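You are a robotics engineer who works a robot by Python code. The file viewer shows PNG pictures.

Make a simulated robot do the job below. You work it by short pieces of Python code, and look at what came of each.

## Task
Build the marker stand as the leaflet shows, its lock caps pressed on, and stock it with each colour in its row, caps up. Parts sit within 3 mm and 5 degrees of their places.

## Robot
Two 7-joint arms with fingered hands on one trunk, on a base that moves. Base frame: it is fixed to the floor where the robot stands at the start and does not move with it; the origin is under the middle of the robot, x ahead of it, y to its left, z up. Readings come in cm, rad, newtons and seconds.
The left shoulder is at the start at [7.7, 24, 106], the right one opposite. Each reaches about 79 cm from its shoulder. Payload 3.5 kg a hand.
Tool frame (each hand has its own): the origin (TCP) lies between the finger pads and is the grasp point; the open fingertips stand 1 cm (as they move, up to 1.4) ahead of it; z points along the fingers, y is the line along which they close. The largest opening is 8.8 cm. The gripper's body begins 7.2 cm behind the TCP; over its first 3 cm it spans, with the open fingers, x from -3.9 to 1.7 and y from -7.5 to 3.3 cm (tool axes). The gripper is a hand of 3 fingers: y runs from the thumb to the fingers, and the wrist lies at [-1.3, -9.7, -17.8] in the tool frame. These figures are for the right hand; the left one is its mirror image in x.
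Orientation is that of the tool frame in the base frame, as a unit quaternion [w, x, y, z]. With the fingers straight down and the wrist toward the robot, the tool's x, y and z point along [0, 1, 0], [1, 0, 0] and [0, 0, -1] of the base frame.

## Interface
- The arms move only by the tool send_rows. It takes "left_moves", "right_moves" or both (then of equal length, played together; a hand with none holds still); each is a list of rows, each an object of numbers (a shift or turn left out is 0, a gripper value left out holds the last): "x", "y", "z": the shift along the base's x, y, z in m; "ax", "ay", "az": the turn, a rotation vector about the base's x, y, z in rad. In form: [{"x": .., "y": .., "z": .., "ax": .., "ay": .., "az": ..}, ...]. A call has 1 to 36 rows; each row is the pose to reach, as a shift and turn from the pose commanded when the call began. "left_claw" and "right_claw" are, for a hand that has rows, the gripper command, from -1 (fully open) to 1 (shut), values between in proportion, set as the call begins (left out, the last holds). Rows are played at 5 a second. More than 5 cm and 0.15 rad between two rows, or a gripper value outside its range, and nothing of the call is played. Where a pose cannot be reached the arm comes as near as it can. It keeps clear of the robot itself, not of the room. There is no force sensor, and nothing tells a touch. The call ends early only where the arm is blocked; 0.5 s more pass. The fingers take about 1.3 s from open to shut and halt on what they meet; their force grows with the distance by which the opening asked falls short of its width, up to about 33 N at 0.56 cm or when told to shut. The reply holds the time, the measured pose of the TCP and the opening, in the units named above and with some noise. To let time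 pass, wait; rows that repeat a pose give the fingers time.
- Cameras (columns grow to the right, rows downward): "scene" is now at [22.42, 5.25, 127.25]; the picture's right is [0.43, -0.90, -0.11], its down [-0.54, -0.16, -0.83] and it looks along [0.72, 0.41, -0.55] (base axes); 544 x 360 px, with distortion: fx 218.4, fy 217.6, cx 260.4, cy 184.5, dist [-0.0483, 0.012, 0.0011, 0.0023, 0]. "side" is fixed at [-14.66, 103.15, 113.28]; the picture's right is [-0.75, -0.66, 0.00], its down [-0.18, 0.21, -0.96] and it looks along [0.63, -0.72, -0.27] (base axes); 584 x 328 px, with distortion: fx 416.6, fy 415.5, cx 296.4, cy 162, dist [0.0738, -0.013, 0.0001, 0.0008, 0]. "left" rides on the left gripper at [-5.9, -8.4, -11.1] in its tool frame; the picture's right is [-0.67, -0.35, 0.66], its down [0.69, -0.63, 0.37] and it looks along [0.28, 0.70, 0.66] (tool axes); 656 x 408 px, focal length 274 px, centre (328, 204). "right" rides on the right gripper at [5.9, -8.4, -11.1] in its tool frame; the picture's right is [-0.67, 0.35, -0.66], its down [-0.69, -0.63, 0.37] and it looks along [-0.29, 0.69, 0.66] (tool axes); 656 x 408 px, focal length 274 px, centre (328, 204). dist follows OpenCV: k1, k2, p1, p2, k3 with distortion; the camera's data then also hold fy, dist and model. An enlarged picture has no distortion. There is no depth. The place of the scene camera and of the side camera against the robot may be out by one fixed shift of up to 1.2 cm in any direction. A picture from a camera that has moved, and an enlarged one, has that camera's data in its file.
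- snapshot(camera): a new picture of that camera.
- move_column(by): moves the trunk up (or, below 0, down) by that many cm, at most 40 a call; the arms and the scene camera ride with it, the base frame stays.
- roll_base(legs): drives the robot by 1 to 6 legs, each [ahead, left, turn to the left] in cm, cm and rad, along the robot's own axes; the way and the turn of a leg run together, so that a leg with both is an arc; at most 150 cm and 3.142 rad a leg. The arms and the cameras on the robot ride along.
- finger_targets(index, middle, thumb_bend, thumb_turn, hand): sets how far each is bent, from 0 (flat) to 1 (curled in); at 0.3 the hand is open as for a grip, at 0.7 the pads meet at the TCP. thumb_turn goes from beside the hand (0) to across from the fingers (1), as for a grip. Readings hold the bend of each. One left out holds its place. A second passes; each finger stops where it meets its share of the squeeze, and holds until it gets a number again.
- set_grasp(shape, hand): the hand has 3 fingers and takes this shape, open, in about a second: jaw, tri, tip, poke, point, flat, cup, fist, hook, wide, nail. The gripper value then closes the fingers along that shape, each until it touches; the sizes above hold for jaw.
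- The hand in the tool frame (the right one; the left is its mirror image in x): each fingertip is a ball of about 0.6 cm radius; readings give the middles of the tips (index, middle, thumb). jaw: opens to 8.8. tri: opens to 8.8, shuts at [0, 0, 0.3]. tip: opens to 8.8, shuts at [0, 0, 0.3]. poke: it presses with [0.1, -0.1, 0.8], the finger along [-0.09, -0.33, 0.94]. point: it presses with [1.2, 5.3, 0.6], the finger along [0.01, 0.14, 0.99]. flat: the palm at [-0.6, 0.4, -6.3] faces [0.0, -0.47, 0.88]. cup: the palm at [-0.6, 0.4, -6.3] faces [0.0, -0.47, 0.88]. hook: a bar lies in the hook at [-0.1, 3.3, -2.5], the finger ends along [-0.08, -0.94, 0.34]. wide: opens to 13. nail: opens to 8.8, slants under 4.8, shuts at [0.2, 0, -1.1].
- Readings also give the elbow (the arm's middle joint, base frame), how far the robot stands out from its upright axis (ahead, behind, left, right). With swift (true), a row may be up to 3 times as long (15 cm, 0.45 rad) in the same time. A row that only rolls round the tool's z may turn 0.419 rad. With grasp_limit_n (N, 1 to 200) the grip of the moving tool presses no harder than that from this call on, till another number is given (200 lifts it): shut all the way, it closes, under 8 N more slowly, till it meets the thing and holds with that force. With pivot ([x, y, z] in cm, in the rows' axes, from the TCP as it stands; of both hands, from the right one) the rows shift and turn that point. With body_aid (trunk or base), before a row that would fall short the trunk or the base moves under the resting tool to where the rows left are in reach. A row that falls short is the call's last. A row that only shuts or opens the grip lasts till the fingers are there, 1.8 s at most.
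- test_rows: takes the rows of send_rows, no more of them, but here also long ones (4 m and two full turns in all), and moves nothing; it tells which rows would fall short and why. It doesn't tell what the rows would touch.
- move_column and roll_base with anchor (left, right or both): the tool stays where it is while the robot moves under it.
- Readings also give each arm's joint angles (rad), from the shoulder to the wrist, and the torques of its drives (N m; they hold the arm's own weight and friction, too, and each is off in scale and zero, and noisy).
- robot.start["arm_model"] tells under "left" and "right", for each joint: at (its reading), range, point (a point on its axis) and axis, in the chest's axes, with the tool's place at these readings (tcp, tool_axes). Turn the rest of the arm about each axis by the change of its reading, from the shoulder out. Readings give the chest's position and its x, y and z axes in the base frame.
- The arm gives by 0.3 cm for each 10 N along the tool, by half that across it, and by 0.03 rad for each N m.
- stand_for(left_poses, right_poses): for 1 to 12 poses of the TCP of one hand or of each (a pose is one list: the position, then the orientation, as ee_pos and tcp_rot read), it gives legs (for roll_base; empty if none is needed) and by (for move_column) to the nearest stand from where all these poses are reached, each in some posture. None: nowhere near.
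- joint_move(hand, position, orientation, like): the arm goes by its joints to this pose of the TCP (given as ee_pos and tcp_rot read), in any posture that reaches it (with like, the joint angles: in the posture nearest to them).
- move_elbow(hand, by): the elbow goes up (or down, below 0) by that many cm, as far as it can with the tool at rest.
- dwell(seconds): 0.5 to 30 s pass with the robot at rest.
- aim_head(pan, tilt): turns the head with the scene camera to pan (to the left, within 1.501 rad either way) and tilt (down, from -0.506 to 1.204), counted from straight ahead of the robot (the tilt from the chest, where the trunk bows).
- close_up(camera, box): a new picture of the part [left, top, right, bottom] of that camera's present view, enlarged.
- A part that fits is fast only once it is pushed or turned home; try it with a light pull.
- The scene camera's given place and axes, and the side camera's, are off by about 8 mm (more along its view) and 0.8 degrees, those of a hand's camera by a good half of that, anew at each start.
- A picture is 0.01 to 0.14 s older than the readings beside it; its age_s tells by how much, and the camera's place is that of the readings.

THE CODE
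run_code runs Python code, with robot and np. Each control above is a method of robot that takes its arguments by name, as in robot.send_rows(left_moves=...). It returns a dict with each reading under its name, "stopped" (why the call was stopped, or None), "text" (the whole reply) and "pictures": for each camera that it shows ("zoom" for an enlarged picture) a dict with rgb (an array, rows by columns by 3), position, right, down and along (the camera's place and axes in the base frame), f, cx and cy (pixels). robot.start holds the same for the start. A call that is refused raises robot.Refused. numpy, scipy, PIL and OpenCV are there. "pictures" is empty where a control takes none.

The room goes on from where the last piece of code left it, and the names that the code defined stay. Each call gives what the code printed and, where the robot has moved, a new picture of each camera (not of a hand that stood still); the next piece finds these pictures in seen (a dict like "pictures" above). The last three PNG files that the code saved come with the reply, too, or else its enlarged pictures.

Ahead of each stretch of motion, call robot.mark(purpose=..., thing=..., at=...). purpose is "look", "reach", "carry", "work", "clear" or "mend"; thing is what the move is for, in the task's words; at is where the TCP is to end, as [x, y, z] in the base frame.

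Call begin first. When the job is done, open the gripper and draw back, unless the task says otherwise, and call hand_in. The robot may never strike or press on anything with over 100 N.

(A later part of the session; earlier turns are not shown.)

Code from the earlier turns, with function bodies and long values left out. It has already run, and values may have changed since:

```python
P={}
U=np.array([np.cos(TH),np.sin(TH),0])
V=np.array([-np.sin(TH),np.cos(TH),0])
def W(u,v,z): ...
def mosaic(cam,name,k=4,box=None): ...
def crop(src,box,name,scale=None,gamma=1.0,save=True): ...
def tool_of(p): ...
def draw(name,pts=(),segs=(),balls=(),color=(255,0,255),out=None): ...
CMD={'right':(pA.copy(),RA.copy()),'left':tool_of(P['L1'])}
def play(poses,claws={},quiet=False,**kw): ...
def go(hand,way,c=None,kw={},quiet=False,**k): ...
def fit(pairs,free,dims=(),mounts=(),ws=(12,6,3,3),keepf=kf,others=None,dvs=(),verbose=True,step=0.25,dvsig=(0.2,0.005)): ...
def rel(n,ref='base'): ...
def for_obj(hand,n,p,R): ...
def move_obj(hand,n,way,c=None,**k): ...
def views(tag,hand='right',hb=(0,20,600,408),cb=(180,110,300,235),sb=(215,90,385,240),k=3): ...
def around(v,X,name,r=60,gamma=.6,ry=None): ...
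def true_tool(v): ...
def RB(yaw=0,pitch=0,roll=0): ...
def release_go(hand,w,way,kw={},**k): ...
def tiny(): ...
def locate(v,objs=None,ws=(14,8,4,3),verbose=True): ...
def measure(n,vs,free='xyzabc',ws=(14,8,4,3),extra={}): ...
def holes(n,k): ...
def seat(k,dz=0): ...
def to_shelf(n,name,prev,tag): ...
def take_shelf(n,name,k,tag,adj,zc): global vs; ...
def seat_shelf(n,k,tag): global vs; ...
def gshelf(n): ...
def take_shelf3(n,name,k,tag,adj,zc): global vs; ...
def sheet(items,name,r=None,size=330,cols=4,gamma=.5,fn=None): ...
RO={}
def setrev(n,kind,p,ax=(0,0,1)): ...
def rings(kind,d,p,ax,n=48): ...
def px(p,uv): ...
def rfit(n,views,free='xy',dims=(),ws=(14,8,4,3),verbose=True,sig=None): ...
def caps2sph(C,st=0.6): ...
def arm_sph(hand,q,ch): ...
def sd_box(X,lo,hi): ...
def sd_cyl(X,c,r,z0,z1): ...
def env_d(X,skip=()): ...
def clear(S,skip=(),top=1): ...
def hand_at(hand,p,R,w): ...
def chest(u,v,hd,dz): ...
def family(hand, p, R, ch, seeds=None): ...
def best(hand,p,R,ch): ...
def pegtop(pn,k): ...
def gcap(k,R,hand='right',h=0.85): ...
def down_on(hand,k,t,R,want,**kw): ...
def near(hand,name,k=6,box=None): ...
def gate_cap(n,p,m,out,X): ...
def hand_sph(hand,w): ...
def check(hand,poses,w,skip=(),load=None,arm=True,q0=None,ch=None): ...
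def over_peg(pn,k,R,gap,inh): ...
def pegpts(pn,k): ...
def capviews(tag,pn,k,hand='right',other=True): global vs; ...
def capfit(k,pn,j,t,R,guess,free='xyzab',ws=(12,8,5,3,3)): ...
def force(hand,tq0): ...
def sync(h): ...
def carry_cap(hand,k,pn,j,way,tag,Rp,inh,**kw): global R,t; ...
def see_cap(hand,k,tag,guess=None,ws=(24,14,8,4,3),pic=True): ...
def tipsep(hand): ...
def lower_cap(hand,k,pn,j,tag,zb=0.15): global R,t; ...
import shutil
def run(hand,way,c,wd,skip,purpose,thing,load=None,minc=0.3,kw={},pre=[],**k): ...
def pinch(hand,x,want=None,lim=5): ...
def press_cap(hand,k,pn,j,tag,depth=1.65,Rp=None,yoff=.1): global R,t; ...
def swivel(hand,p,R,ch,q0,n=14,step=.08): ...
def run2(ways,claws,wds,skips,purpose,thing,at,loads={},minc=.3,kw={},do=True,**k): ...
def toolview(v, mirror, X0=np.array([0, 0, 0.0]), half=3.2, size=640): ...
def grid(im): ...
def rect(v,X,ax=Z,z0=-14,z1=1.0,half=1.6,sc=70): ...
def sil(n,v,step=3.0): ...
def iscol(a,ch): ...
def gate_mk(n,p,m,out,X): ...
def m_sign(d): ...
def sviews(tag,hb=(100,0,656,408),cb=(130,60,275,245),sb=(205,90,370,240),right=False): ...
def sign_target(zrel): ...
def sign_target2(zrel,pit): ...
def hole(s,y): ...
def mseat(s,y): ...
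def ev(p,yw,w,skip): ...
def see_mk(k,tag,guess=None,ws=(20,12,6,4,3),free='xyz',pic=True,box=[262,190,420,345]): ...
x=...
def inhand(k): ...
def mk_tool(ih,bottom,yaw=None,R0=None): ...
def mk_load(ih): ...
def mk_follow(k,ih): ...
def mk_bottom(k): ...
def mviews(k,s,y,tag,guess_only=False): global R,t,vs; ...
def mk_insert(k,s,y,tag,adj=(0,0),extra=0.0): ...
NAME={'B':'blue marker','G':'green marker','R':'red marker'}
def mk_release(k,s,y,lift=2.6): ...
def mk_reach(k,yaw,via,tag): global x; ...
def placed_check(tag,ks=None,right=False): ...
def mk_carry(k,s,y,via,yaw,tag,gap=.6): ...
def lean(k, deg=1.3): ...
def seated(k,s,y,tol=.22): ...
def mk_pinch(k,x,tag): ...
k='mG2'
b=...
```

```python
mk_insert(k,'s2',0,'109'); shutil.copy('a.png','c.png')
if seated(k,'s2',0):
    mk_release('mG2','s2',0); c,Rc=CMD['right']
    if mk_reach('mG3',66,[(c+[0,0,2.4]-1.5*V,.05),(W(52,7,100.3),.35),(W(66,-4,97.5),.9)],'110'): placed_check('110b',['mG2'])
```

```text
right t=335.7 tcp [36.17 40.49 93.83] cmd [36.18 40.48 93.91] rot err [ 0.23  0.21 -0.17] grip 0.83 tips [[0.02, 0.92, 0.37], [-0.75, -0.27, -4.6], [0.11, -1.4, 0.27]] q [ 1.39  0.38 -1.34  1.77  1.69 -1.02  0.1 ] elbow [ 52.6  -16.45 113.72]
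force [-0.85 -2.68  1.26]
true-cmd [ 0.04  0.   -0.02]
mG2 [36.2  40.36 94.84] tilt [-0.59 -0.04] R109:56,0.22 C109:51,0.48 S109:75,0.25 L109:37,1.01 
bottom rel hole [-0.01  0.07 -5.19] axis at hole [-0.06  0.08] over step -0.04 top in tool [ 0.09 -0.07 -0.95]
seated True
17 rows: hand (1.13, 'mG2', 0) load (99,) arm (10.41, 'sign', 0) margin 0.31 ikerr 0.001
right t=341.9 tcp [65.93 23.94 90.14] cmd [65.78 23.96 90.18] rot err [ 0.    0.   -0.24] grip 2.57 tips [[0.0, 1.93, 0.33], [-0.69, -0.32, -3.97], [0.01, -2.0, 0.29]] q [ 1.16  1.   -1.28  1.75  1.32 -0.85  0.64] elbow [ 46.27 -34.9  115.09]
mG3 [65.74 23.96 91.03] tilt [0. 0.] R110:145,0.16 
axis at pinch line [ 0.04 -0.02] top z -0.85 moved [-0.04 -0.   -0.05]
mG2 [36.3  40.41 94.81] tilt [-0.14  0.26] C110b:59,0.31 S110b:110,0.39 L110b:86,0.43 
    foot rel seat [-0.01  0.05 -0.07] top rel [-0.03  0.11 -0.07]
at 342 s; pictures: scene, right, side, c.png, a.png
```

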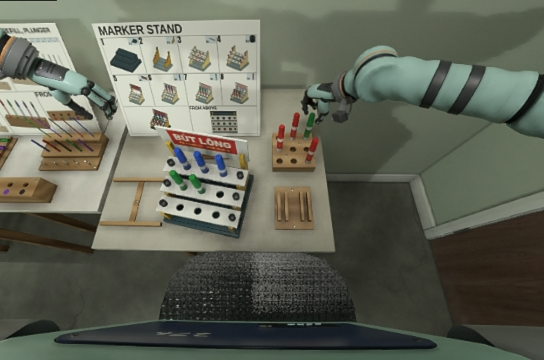

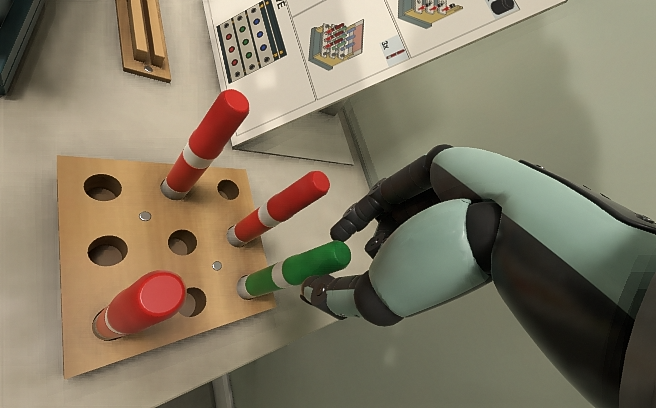

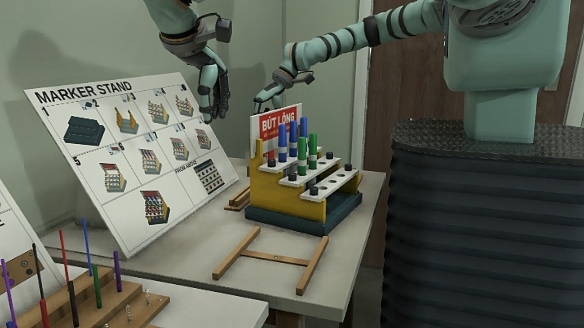

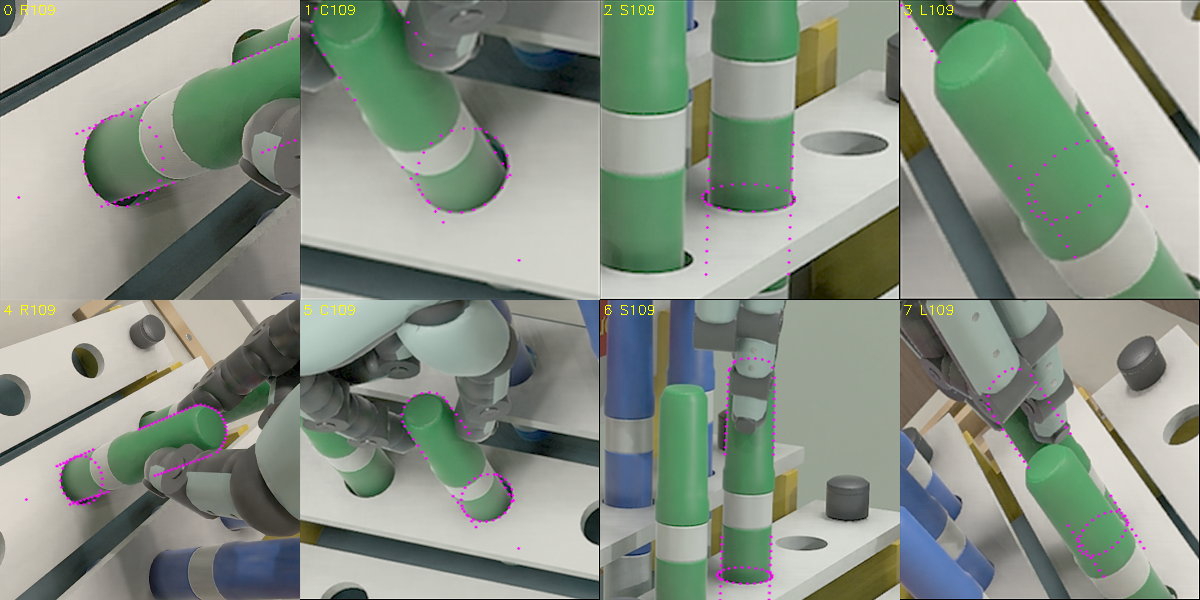

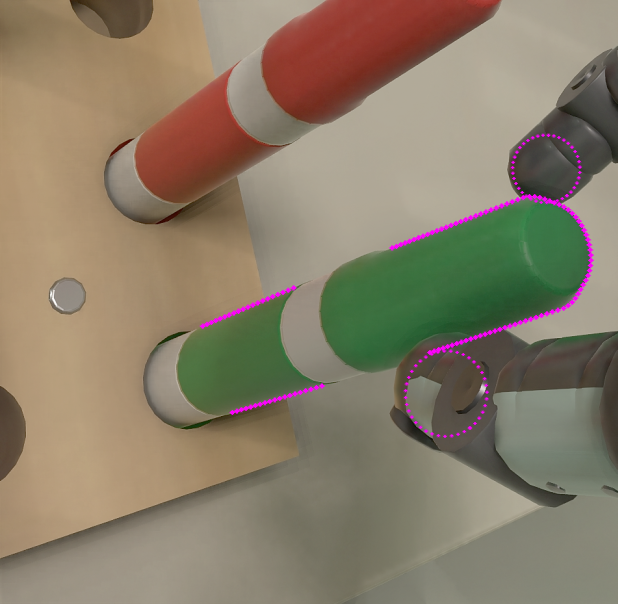

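```python
k='mG3'
if mk_pinch(k,x*[1.4,1,1],'111'):
    b=mk_bottom(k); lean(k,.8)
    mk_carry(k,'s2',-4.5,[(b+[0,0,13]-.8*U,0),(W(61,-1.2,92.8),.3),(W(49,6,91.3),.85)],127,'112')
```

```text
sep 2.35
mG3 [65.95 24.18 91.03] tilt [1.04 1.1 ] R111:136,0.59 
axis at pinch line [-0.1   0.29] tilt [-0.48  1.49]
load gaps [(1.37, 'cap3'), (1.46, 'cap3'), (1.54, 's3')]
22 rows: hand (1.34, 'mR2', 0) load (0.55, 's2', 21) arm (13.32, 'sign', 21) margin 0.24 ikerr 0.001
right t=348.4 tcp [37.37 35.73 99.87] cmd [37.39 35.67 99.77] rot err [ 0.01 -0.14  0.09] grip 1.21 tips [[0.01, 1.28, 0.23], [-0.69, -0.26, -4.6], [0.05, -1.13, 0.16]] q [ 1.45  0.57 -1.26  1.99  1.8  -1.08  0.18] elbow [ 52.43 -21.46 117.78]
true-cmd [0.08 0.09 0.06]
mG3 [ 37.34  36.03 100.74] tilt [-2.38  2.85] R112:64,0.38 C112:73,0.49 S112:108,0.31 L112:79,0.60 
bottom rel hole [ 0.39 -0.62  0.74] axis at hole [ 0.41 -0.66] over step 5.88 top in tool [-0.07  0.31 -0.91]
at 348 s; pictures: scene, right, side, b.png, a.png
```

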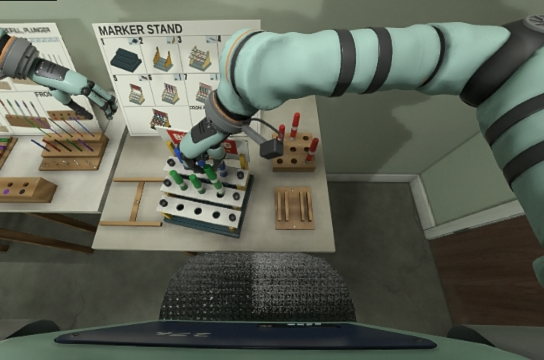

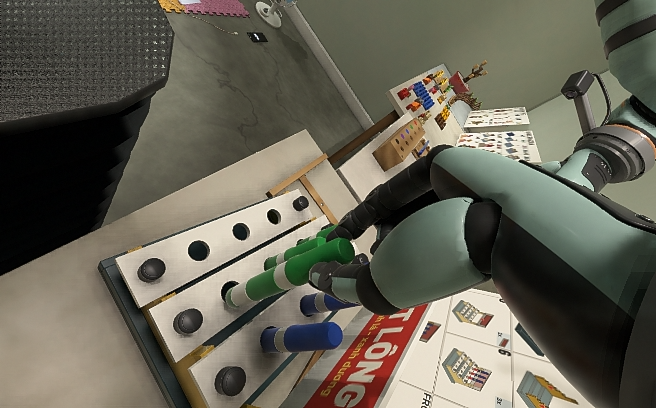

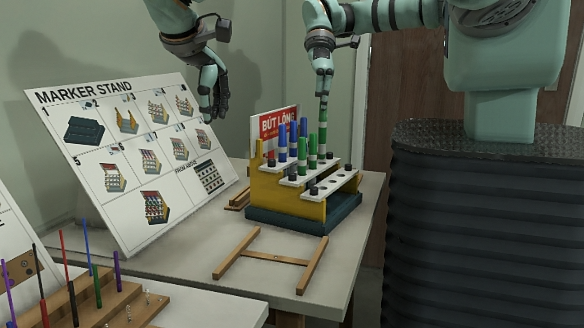

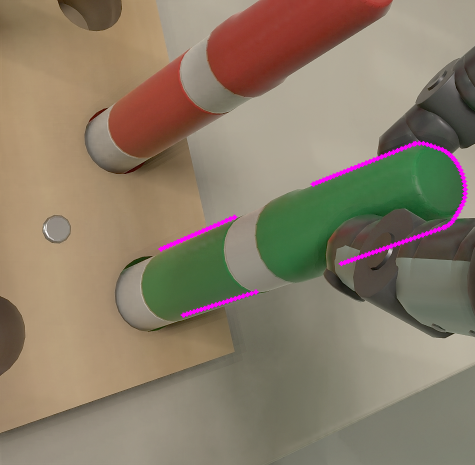

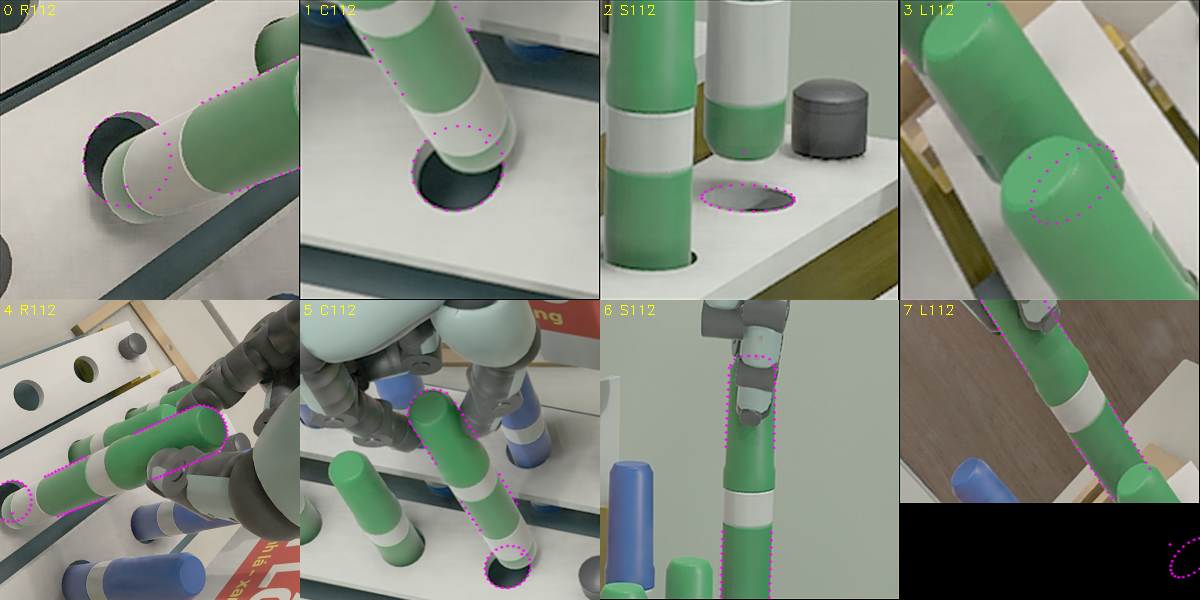

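```python
def mk_align(k,s,y,tag,gap=.35):
    c,Rc=CMD['right']; ih=inhand(k); p_,R_=mk_tool(ih,hole(s,y)+[0,0,gap],R0=Rc)
    robot.mark(purpose='carry',thing=NAME[k[1]],at=mk_tool(ih,mseat(s,y),R0=Rc)[0].tolist())
    go('right',[(p_,R_)],v=.6,w=.03,acc=.4); mk_follow(k,ih); mviews(k,s,y,tag)
def aligned(k,s,y): d=mk_bottom(k)-hole(s,y); return np.hypot(*d[:2])<.36 and np.degrees(np.linalg.norm(RO[k]['ax'][:2]))<2.0
mk_align(k,'s2',-4.5,'113'); shutil.copy('a.png','b.png')
if aligned(k,'s2',-4.5): mk_insert(k,'s2',-4.5,'114')
```

```text
right t=349.6 tcp [37.25 35.73 99.4 ] cmd [37.36 35.6  99.39] rot err [ 0.1  -0.09  0.13] grip 1.22 tips [[0.01, 1.28, 0.23], [-0.69, -0.26, -4.6], [0.05, -1.13, 0.16]] q [ 1.39  0.58 -1.24  2.    1.77 -1.03  0.13] elbow [ 52.17 -22.48 116.  ]
true-cmd [ 0.06  0.12 -0.04]
mG3 [ 37.32  35.95 100.28] tilt [ 0.08 -0.1 ] R113:63,0.24 C113:63,0.56 S113:113,0.35 L113:85,0.56 
bottom rel hole [-0.02  0.06  0.26] axis at hole [-0.02  0.06] over step 5.4 top in tool [-0.07  0.31 -0.91]
right t=351.9 tcp [37.38 35.54 93.95] cmd [37.39 35.55 93.99] rot err [0.06 0.02 0.13] grip 1.17 tips [[0.01, 1.28, 0.23], [-0.69, -0.26, -4.6], [0.05, -1.13, 0.16]] q [ 1.28  0.55 -1.3   1.96  1.65 -0.98  0.06] elbow [ 51.34 -22.9  112.19]
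force [-2.15  0.74 -0.95]
true-cmd [ 0.07  0.03 -0.08]
mG3 [37.38 35.76 94.86] tilt [ 0.82 -0.94] R114:61,0.49 C114:46,0.82 S114:83,0.53 L114:46,0.40 
bottom rel hole [-0.13  0.08 -5.17] axis at hole [-0.07 -0.02] over step -0.02 top in tool [-0.04  0.26 -0.93]
at 352 s; pictures: scene, right, side, b.png, a.png
```

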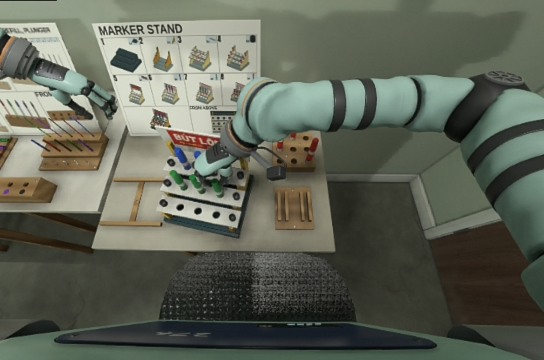

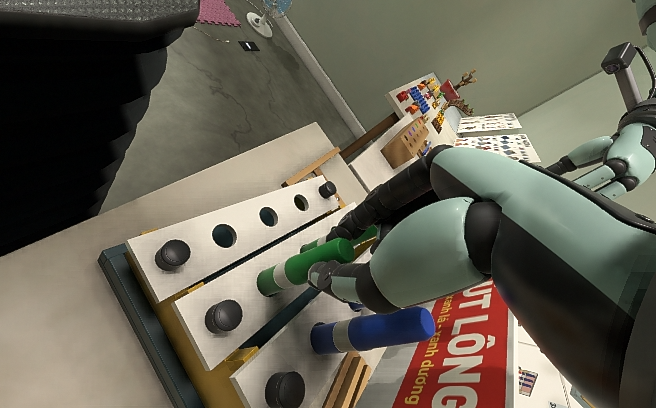

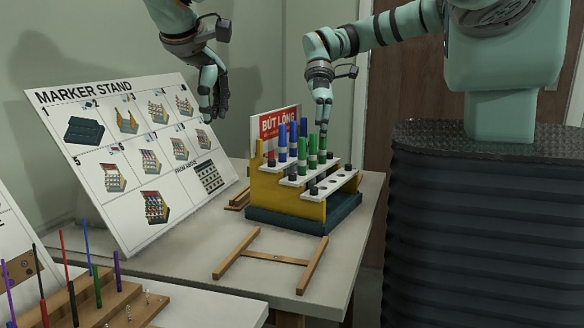

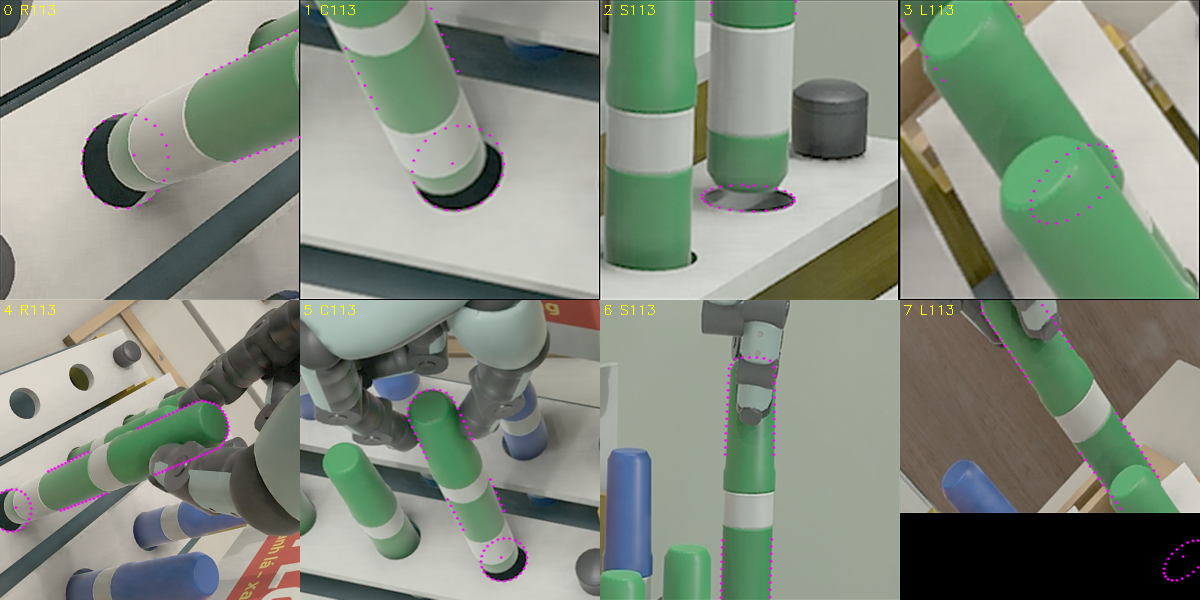

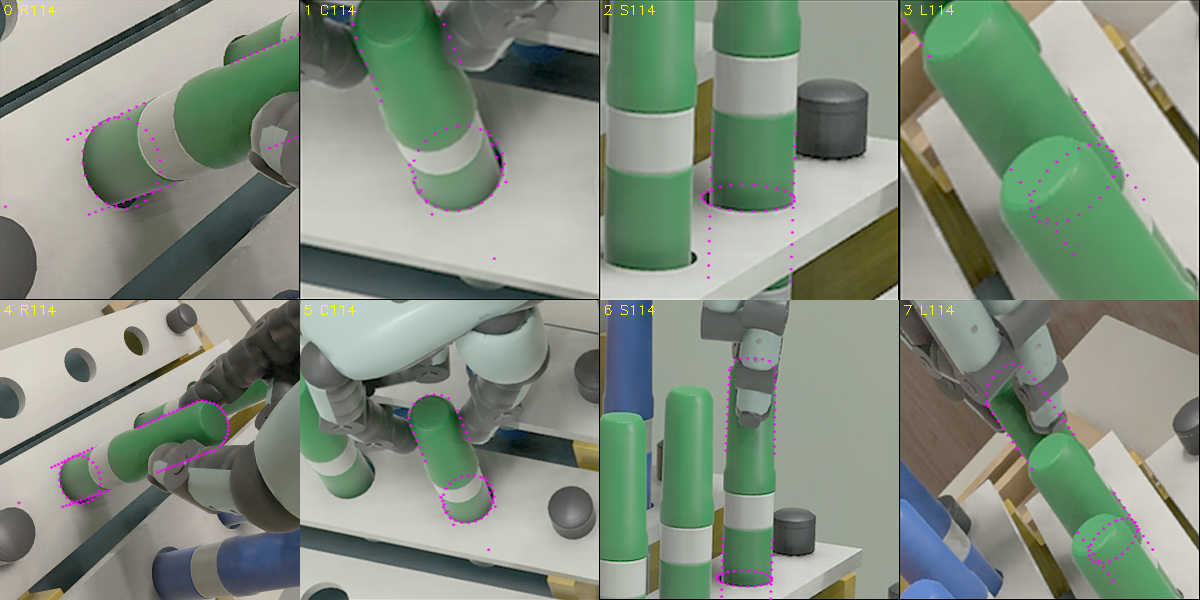

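```python
mk_release('mG3','s2',-4.5); c,Rc=CMD['right']
if mk_reach('mR3',115,[(c+[0,0,2.0]-1.5*V,.05),(W(52,5,99.5),.4),(W(59.5,-3.5,97),.9)],'115'): placed_check('115b',['mG3'])
```

```text
15 rows: hand (1.24, 'mG3', 0) load (99,) arm (10.04, 'sign', 0) margin 0.39 ikerr 0.001
right t=357.6 tcp [58.47 20.83 90.16] cmd [58.52 20.63 90.18] rot err [0.04 0.36 0.18] grip 2.39 tips [[0.05, 1.84, 0.46], [-0.78, -0.27, -3.93], [0.03, -2.0, 0.25]] q [ 1.05  1.03 -1.14  1.76  2.08 -1.08 -0.55] elbow [ 43.93 -36.37 113.58]
mR3 [58.48 20.52 91.05] tilt [0. 0.] R115:222,0.27 
axis at pinch line [ 0.08 -0.08] top z -0.87 moved [-0.04 -0.11 -0.03]
mG3 [37.35 35.97 94.83] tilt [0.6  0.08] C115b:53,0.29 S115b:105,0.36 L115b:80,0.57 
    foot rel seat [-0.12  0.06 -0.05] top rel [ 0.02  0.05 -0.05]
at 358 s; pictures: scene, right, side, a.png
```

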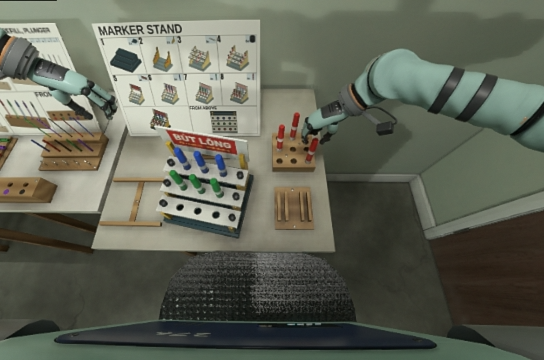

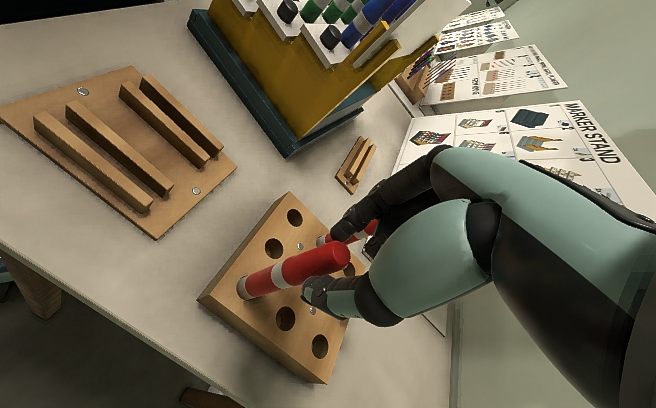

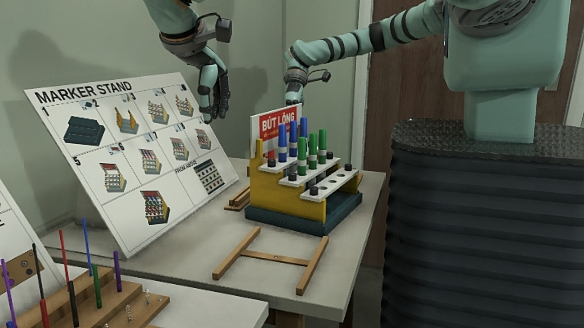

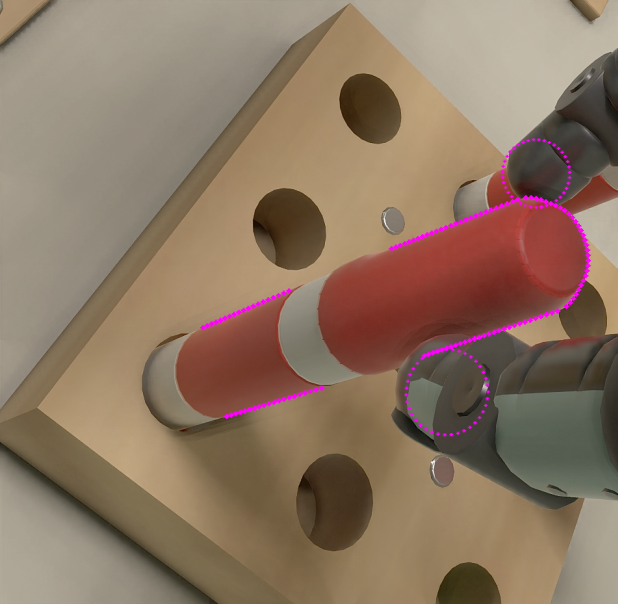

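```python
def lean_auto(k):
    c,Rc=CMD['right']; y=(Rc.T@(RO[k]['p']-c))[1]; lean(k,1.1+8*max(0,y-.08))
k='mR3'
if mk_pinch(k,x*[.9,.8,1],'116'):
    b=mk_bottom(k); lean_auto(k)
    mk_carry(k,'s1',4.5,[(b+[0,0,6.5]-2*U+1*V,0),(W(51,2,88),.3),(W(43,11,89),.8),(hole('s1',1)+[0,0,2.9]-.7*U,1)],124,'117')
```

```text
sep 2.38
mR3 [58.45 20.48 91.05] tilt [-0.2 -0.2] R116:145,0.58 
axis at pinch line [ 0.05 -0.01] tilt [0.34 0.01]
load gaps [(1.65, 's2'), (1.66, 's2'), (1.71, 's2')]
22 rows: hand (3.54, 'mG1', 21) load (0.55, 's1', 21) arm (12.43, 'sign', 21) margin 0.18 ikerr 0.001
right t=363.7 tcp [31.08 43.84 97.74] cmd [31.04 43.74 97.76] rot err [0.12 0.06 0.08] grip 0.97 tips [[0.04, 1.01, 0.38], [-0.78, -0.29, -4.61], [-0.03, -1.37, 0.29]] q [ 1.5   0.24 -1.31  1.75  1.63 -1.06  0.36] elbow [ 52.71 -11.63 116.3 ]
true-cmd [0.15 0.07 0.11]
mR3 [31.15 43.74 98.77] tilt [ 0.99 -1.51] R117:105,0.53 C117:62,0.76 S117:114,0.60 L117:93,0.24 
bottom rel hole [0.05 0.31 0.75] axis at hole [0.04 0.33] over step 5.92 top in tool [ 0.08 -0.02 -0.9 ]
at 364 s; pictures: scene, right, side, b.png, a.png
```

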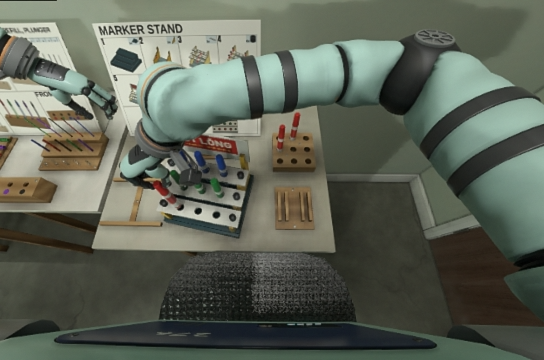

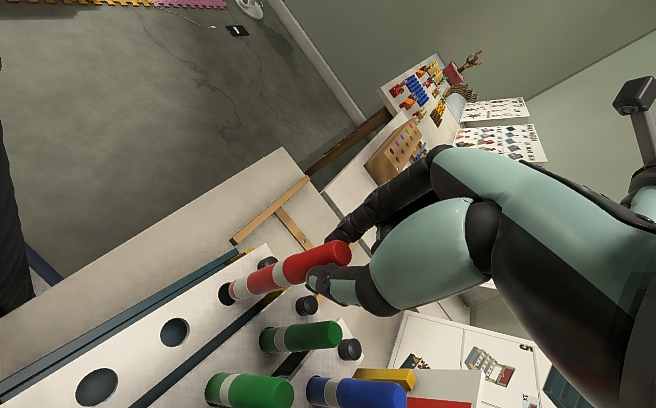

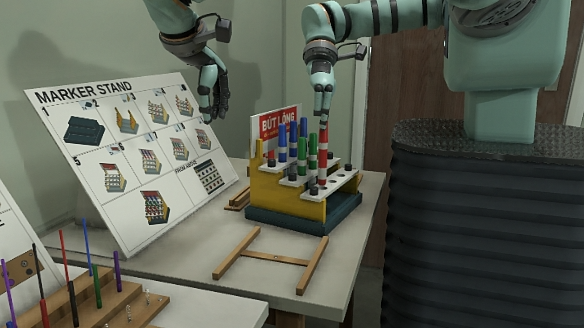

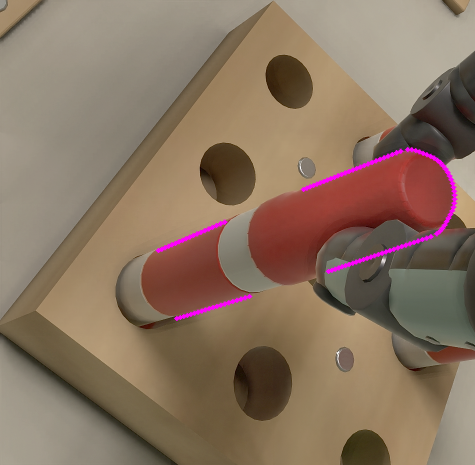

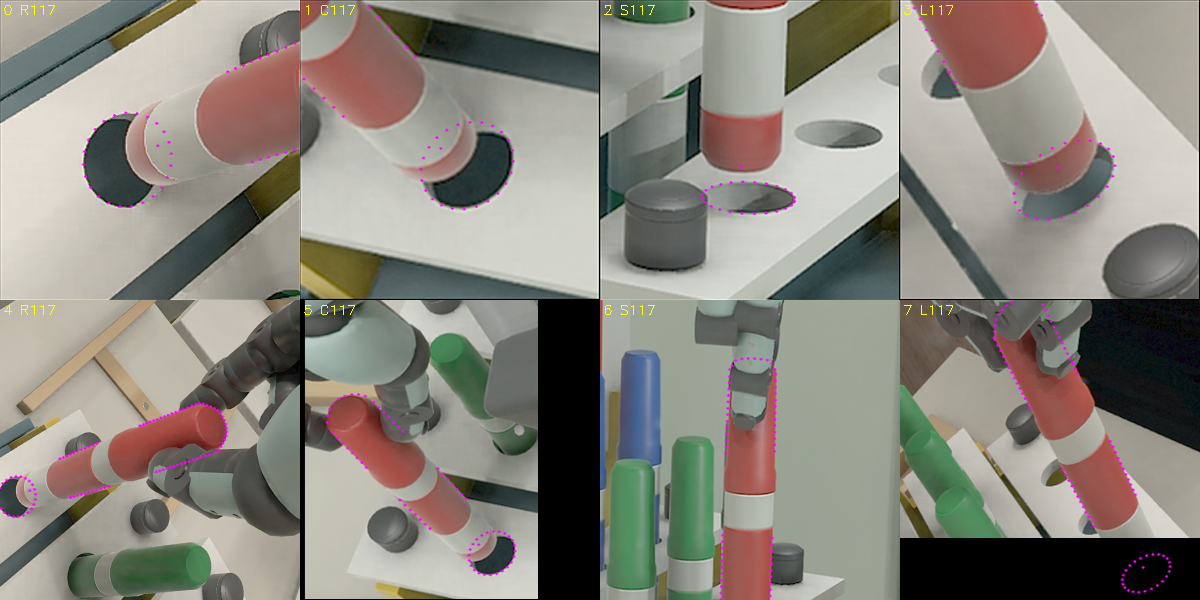

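```python
mk_insert(k,'s1',4.5,'118'); shutil.copy('a.png','c.png')
if seated(k,'s1',4.5):
    mk_release('mR3','s1',4.5); c,Rc=CMD['right']
    if mk_reach('mR1',108,[(c+[0,0,2.4]-1.5*V,.05),(W(46,9,98.3),.35),(W(60,2.5,97),.9)],'119'): placed_check('119b',['mR3'])
```

```text
right t=366.2 tcp [30.96 43.84 91.86] cmd [30.86 43.74 91.84] rot err [-0.18 -0.11 -0.03] grip 1.0 tips [[0.04, 1.01, 0.38], [-0.78, -0.29, -4.61], [0.0, -1.33, 0.35]] q [ 1.41  0.18 -1.4   1.68  1.53 -1.01  0.32] elbow [ 51.76 -10.68 112.83]
force [-1.94  2.44 -3.13]
true-cmd [0.12 0.02 0.09]
mR3 [30.93 43.68 92.88] tilt [-0.39 -0.2 ] R118:90,0.19 C118:48,0.72 S118:78,0.34 L118:45,0.37 
bottom rel hole [ 0.04 -0.04 -5.14] axis at hole [ 0.01 -0.05] over step 0.03 top in tool [ 0.09 -0.04 -0.95]
seated True
18 rows: hand (1.18, 'mR3', 0) load (99,) arm (10.04, 'sign', 0) margin 0.25 ikerr 0.001
right t=372.7 tcp [58.84 29.72 90.11] cmd [58.81 29.59 90.18] rot err [0.08 0.24 0.3 ] grip 2.19 tips [[-0.03, 1.8, 0.34], [-0.76, -0.32, -3.82], [-0.01, -1.97, 0.28]] q [ 1.19  0.81 -1.22  1.6   1.93 -1.01 -0.32] elbow [ 48.73 -30.37 112.84]
mR1 [58.71 29.54 91.1 ] tilt [0. 0.] R119:236,0.27 
axis at pinch line [ 0.1  -0.02] top z -0.92 moved [-0.09 -0.05  0.02]
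mR3 [31.03 43.74 92.83] tilt [ 0.11 -0.03] C119b:59,0.36 S119b:114,0.28 L119b:91,0.32 
    foot rel seat [ 0.04 -0.03 -0.02] top rel [ 0.07 -0.04 -0.02]
at 373 s; pictures: scene, right, side, c.png, a.png
```

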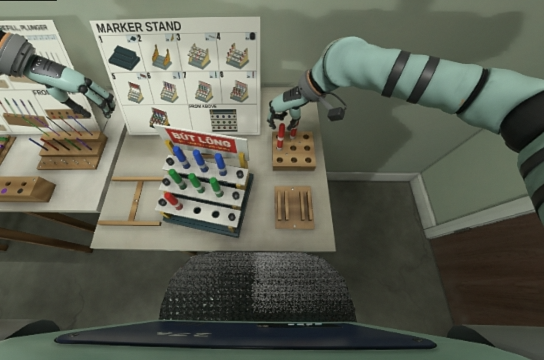

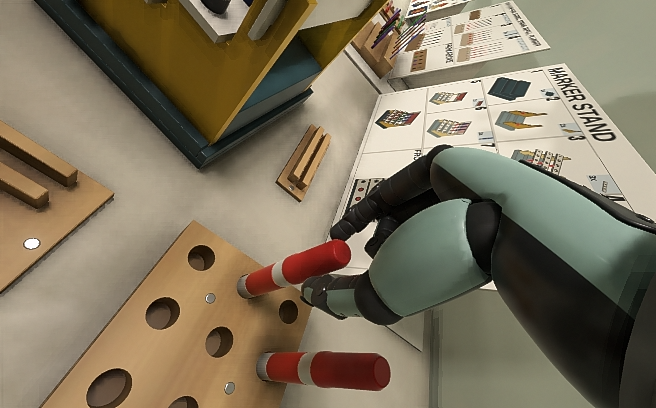

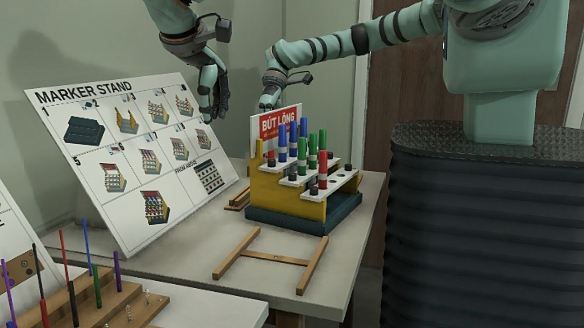

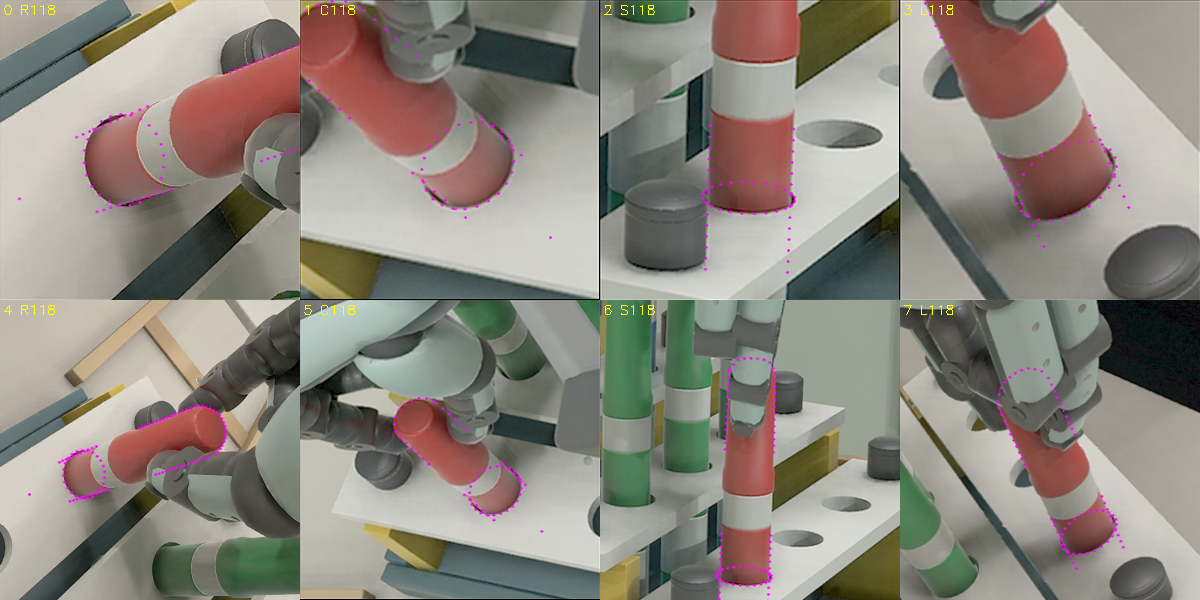

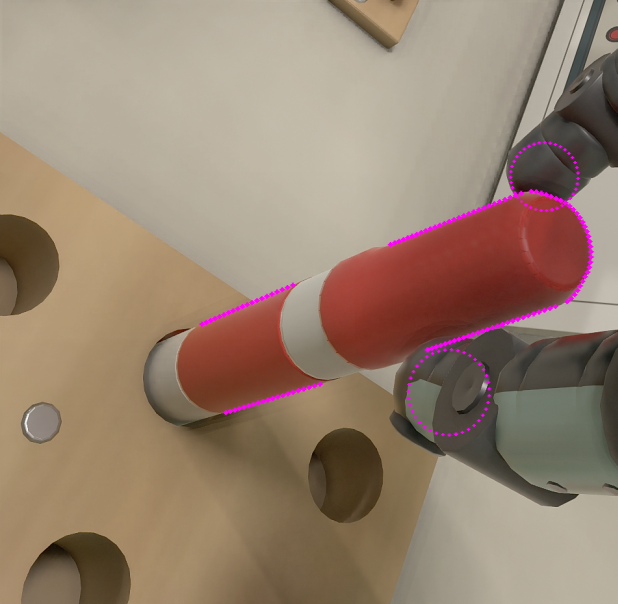

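```python
def lean_auto(k):
    c,Rc=CMD['right']; y=(Rc.T@(RO[k]['p']-c))[1]; lean(k,.7+10*max(0,y-.06))
k='mR1'
if mk_pinch(k,x*[.9,.8,1],'120'):
    b=mk_bottom(k); lean_auto(k)
    mk_carry(k,'s1',0,[(b+[0,0,6.5]-2*U,0),(W(52,3.5,87.5),.3),(W(43.5,10,89),.85)],127,'121')
```

```text
sep 2.43
mR1 [58.65 29.47 91.1 ] tilt [-0.32 -0.37] R120:210,0.32 
axis at pinch line [ 0.09 -0.02] tilt [ 0.4  -0.14]
load gaps [(1.63, 's2'), (1.64, 's2'), (1.75, 's2')]
20 rows: hand (3.12, 'mR2', 0) load (0.55, 's1', 19) arm (12.27, 'mR2', 0) margin 0.19 ikerr 0.001
right t=378.7 tcp [31.94 39.56 97.78] cmd [32.08 39.38 97.71] rot err [0.04 0.17 0.09] grip 0.95 tips [[0.12, 1.08, 0.39], [-0.77, -0.31, -4.59], [0.13, -1.46, 0.25]] q [ 1.5   0.37 -1.33  1.91  1.67 -1.04  0.33] elbow [ 53.45 -15.06 116.7 ]
true-cmd [0.01 0.07 0.04]
mR1 [31.95 39.37 98.61] tilt [-0.4   1.21] R121:85,0.61 C121:62,0.49 S121:116,0.28 L121:76,0.58 
bottom rel hole [ 0.   -0.28  0.59] axis at hole [ 0.   -0.29] over step 5.76 top in tool [ 0.18  0.03 -0.85]
at 379 s; pictures: scene, right, side, b.png, a.png
```

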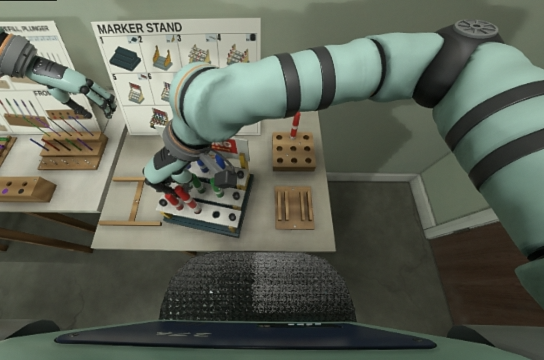

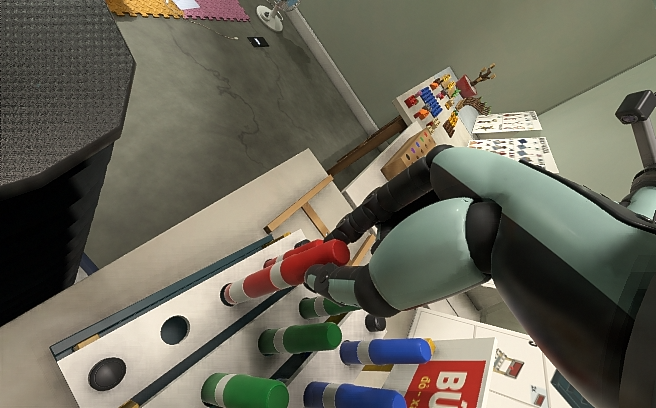

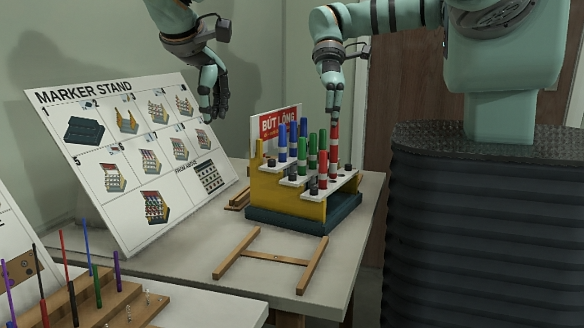

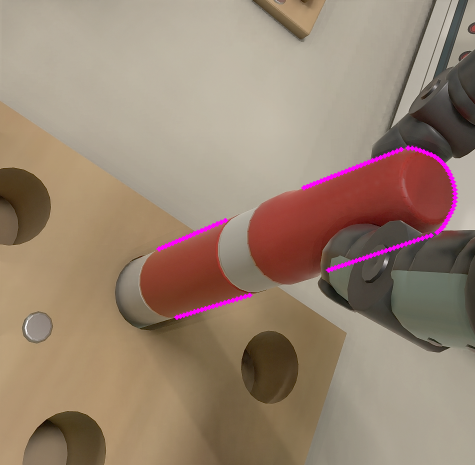

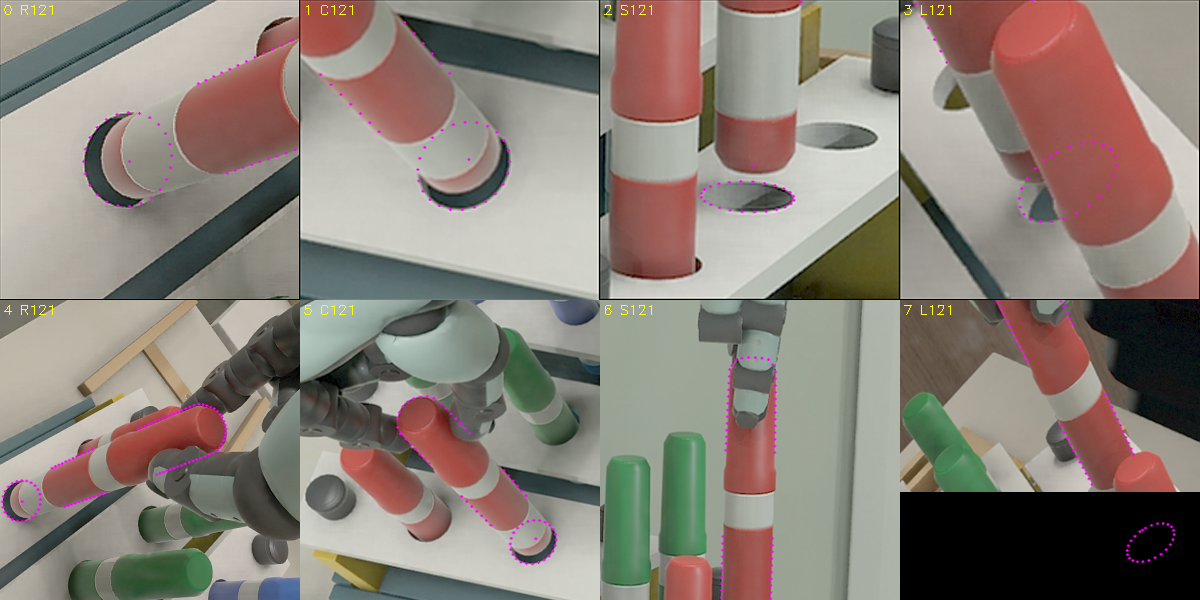

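```python
mk_insert(k,'s1',0,'122'); shutil.copy('a.png','c.png')
if seated(k,'s1',0):
    mk_release('mR1','s1',0); c,Rc=CMD['right']
    if mk_reach('mR2',105,[(c+[0,0,2.4]-1.5*V,.05),(W(47,7,98.3),.35),(W(64,-1,96.5),.9)],'123'): placed_check('123b',['mR1'])
```

```text
right t=381.1 tcp [32.   39.55 92.05] cmd [32.1  39.41 91.95] rot err [ 0.25 -0.12  0.08] grip 1.05 tips [[0.12, 1.08, 0.39], [-0.77, -0.31, -4.59], [0.09, -1.33, 0.17]] q [ 1.36  0.34 -1.4   1.87  1.5  -0.96  0.27] elbow [ 52.27 -15.86 112.4 ]
force [-2.5   0.12 -1.01]
true-cmd [-0.04  0.02  0.04]
mR1 [31.97 39.39 92.87] tilt [-0.45  0.39] R122:74,0.33 C122:46,0.41 S122:88,0.35 L122:36,0.37 
bottom rel hole [ 0.08 -0.09 -5.15] axis at hole [ 0.04 -0.05] over step 0.02 top in tool [ 0.09  0.05 -0.88]
seated True
18 rows: hand (1.3, 'mR1', 0) load (99,) arm (9.5, 'sign', 0) margin 0.23 ikerr 0.001
right t=387.4 tcp [64.1  27.55 90.2 ] cmd [64.11 27.6  90.18] rot err [0.2  0.26 0.06] grip 2.78 tips [[-0.02, 1.98, 0.32], [-0.74, -0.36, -3.95], [-0.13, -2.04, 0.18]] q [ 1.19  0.83 -1.19  1.45  2.06 -1.04 -0.46] elbow [ 48.47 -30.58 112.97]
mR2 [64.12 27.67 91.05] tilt [0. 0.] R123:225,0.26 
axis at pinch line [-0.03  0.07] top z -0.87 moved [ 0.01  0.07 -0.03]
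mR1 [32.03 39.27 92.82] tilt [-0.19 -0.27] C123b:54,0.17 S123b:110,0.43 L123b:80,0.35 
    foot rel seat [ 0.09 -0.06 -0.03] top rel [ 0.03 -0.11 -0.03]
at 387 s; pictures: scene, right, side, c.png, a.png
```

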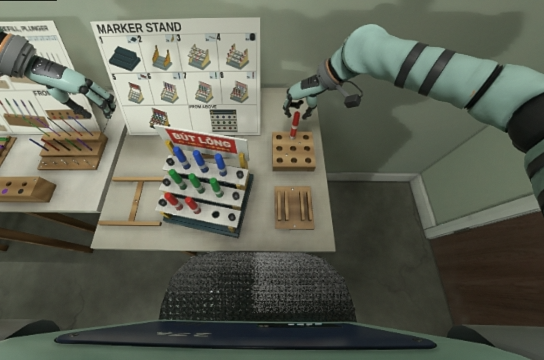

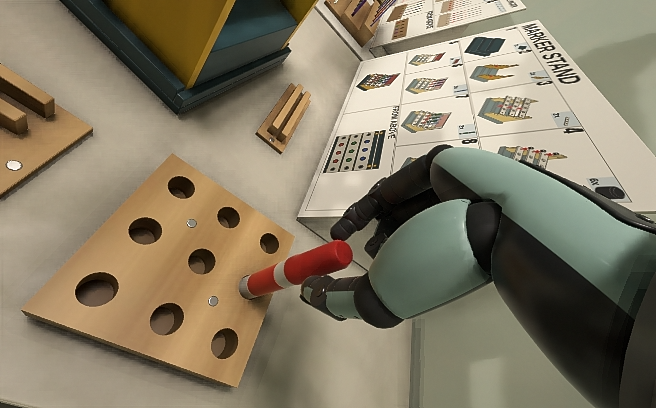

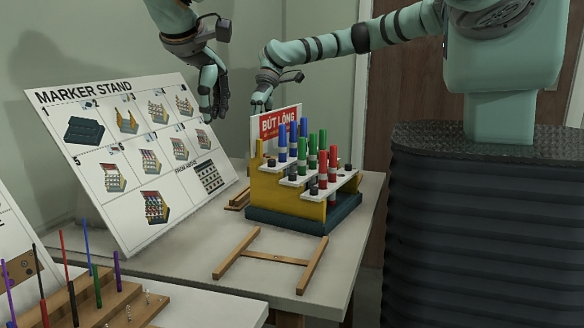

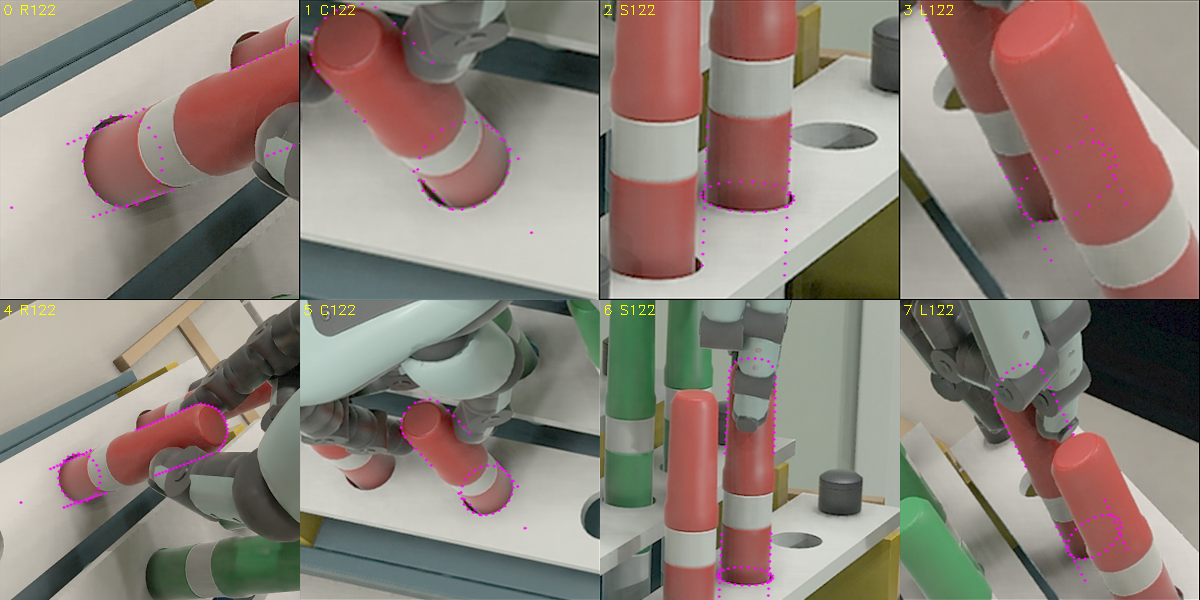

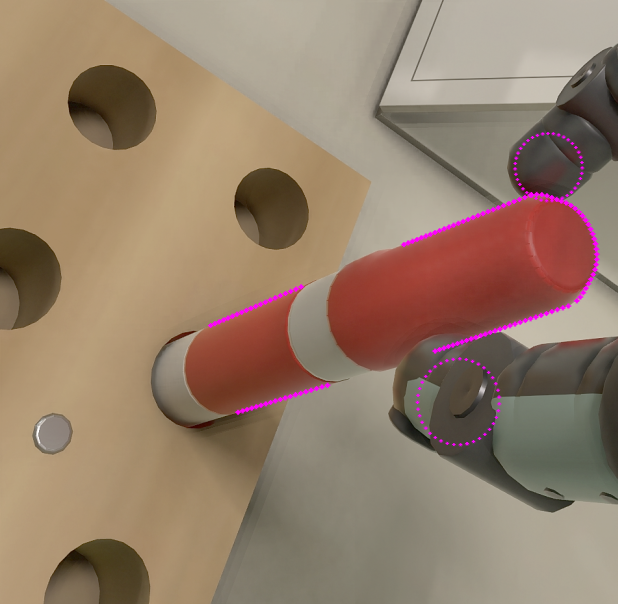

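```python
k='mR2'
if mk_pinch(k,x*[.5,.8,1],'124'):
    b=mk_bottom(k); lean_auto(k)
    mk_carry(k,'s1',-4.5,[(b+[0,0,6.5]-2*U,0),(W(54,1.5,87.5),.35),(W(44.5,8,89),.85)],127,'125')
```

```text
sep 2.48
mR2 [64.11 27.76 91.05] tilt [-0.05  0.43] R124:197,0.62 
axis at pinch line [-0.04  0.15] tilt [0.11 0.65]
load gaps [(1.36, 'cap0'), (1.41, 'cap0'), (1.59, 's2')]
20 rows: hand (3.51, 'mG3', 19) load (0.55, 's1', 19) arm (12.28, 'sign', 19) margin 0.17 ikerr 0.001
right t=393.6 tcp [32.98 35.07 97.79] cmd [33.03 34.86 97.75] rot err [ 0.13 -0.   -0.17] grip 1.17 tips [[0.12, 1.28, 0.33], [-0.64, -0.29, -4.57], [0.13, -1.2, 0.19]] q [ 1.45  0.52 -1.34  2.09  1.61 -1.01  0.36] elbow [ 52.91 -19.91 116.64]
true-cmd [0.11 0.06 0.04]
mR2 [33.07 35.   98.67] tilt [ 0.52 -0.59] R125:82,0.33 C125:50,0.75 S125:94,0.28 L125:50,0.56 
bottom rel hole [0.01 0.14 0.65] axis at hole [0.   0.15] over step 5.82 top in tool [ 0.01  0.14 -0.88]
at 394 s; pictures: scene, right, side, b.png, a.png
```

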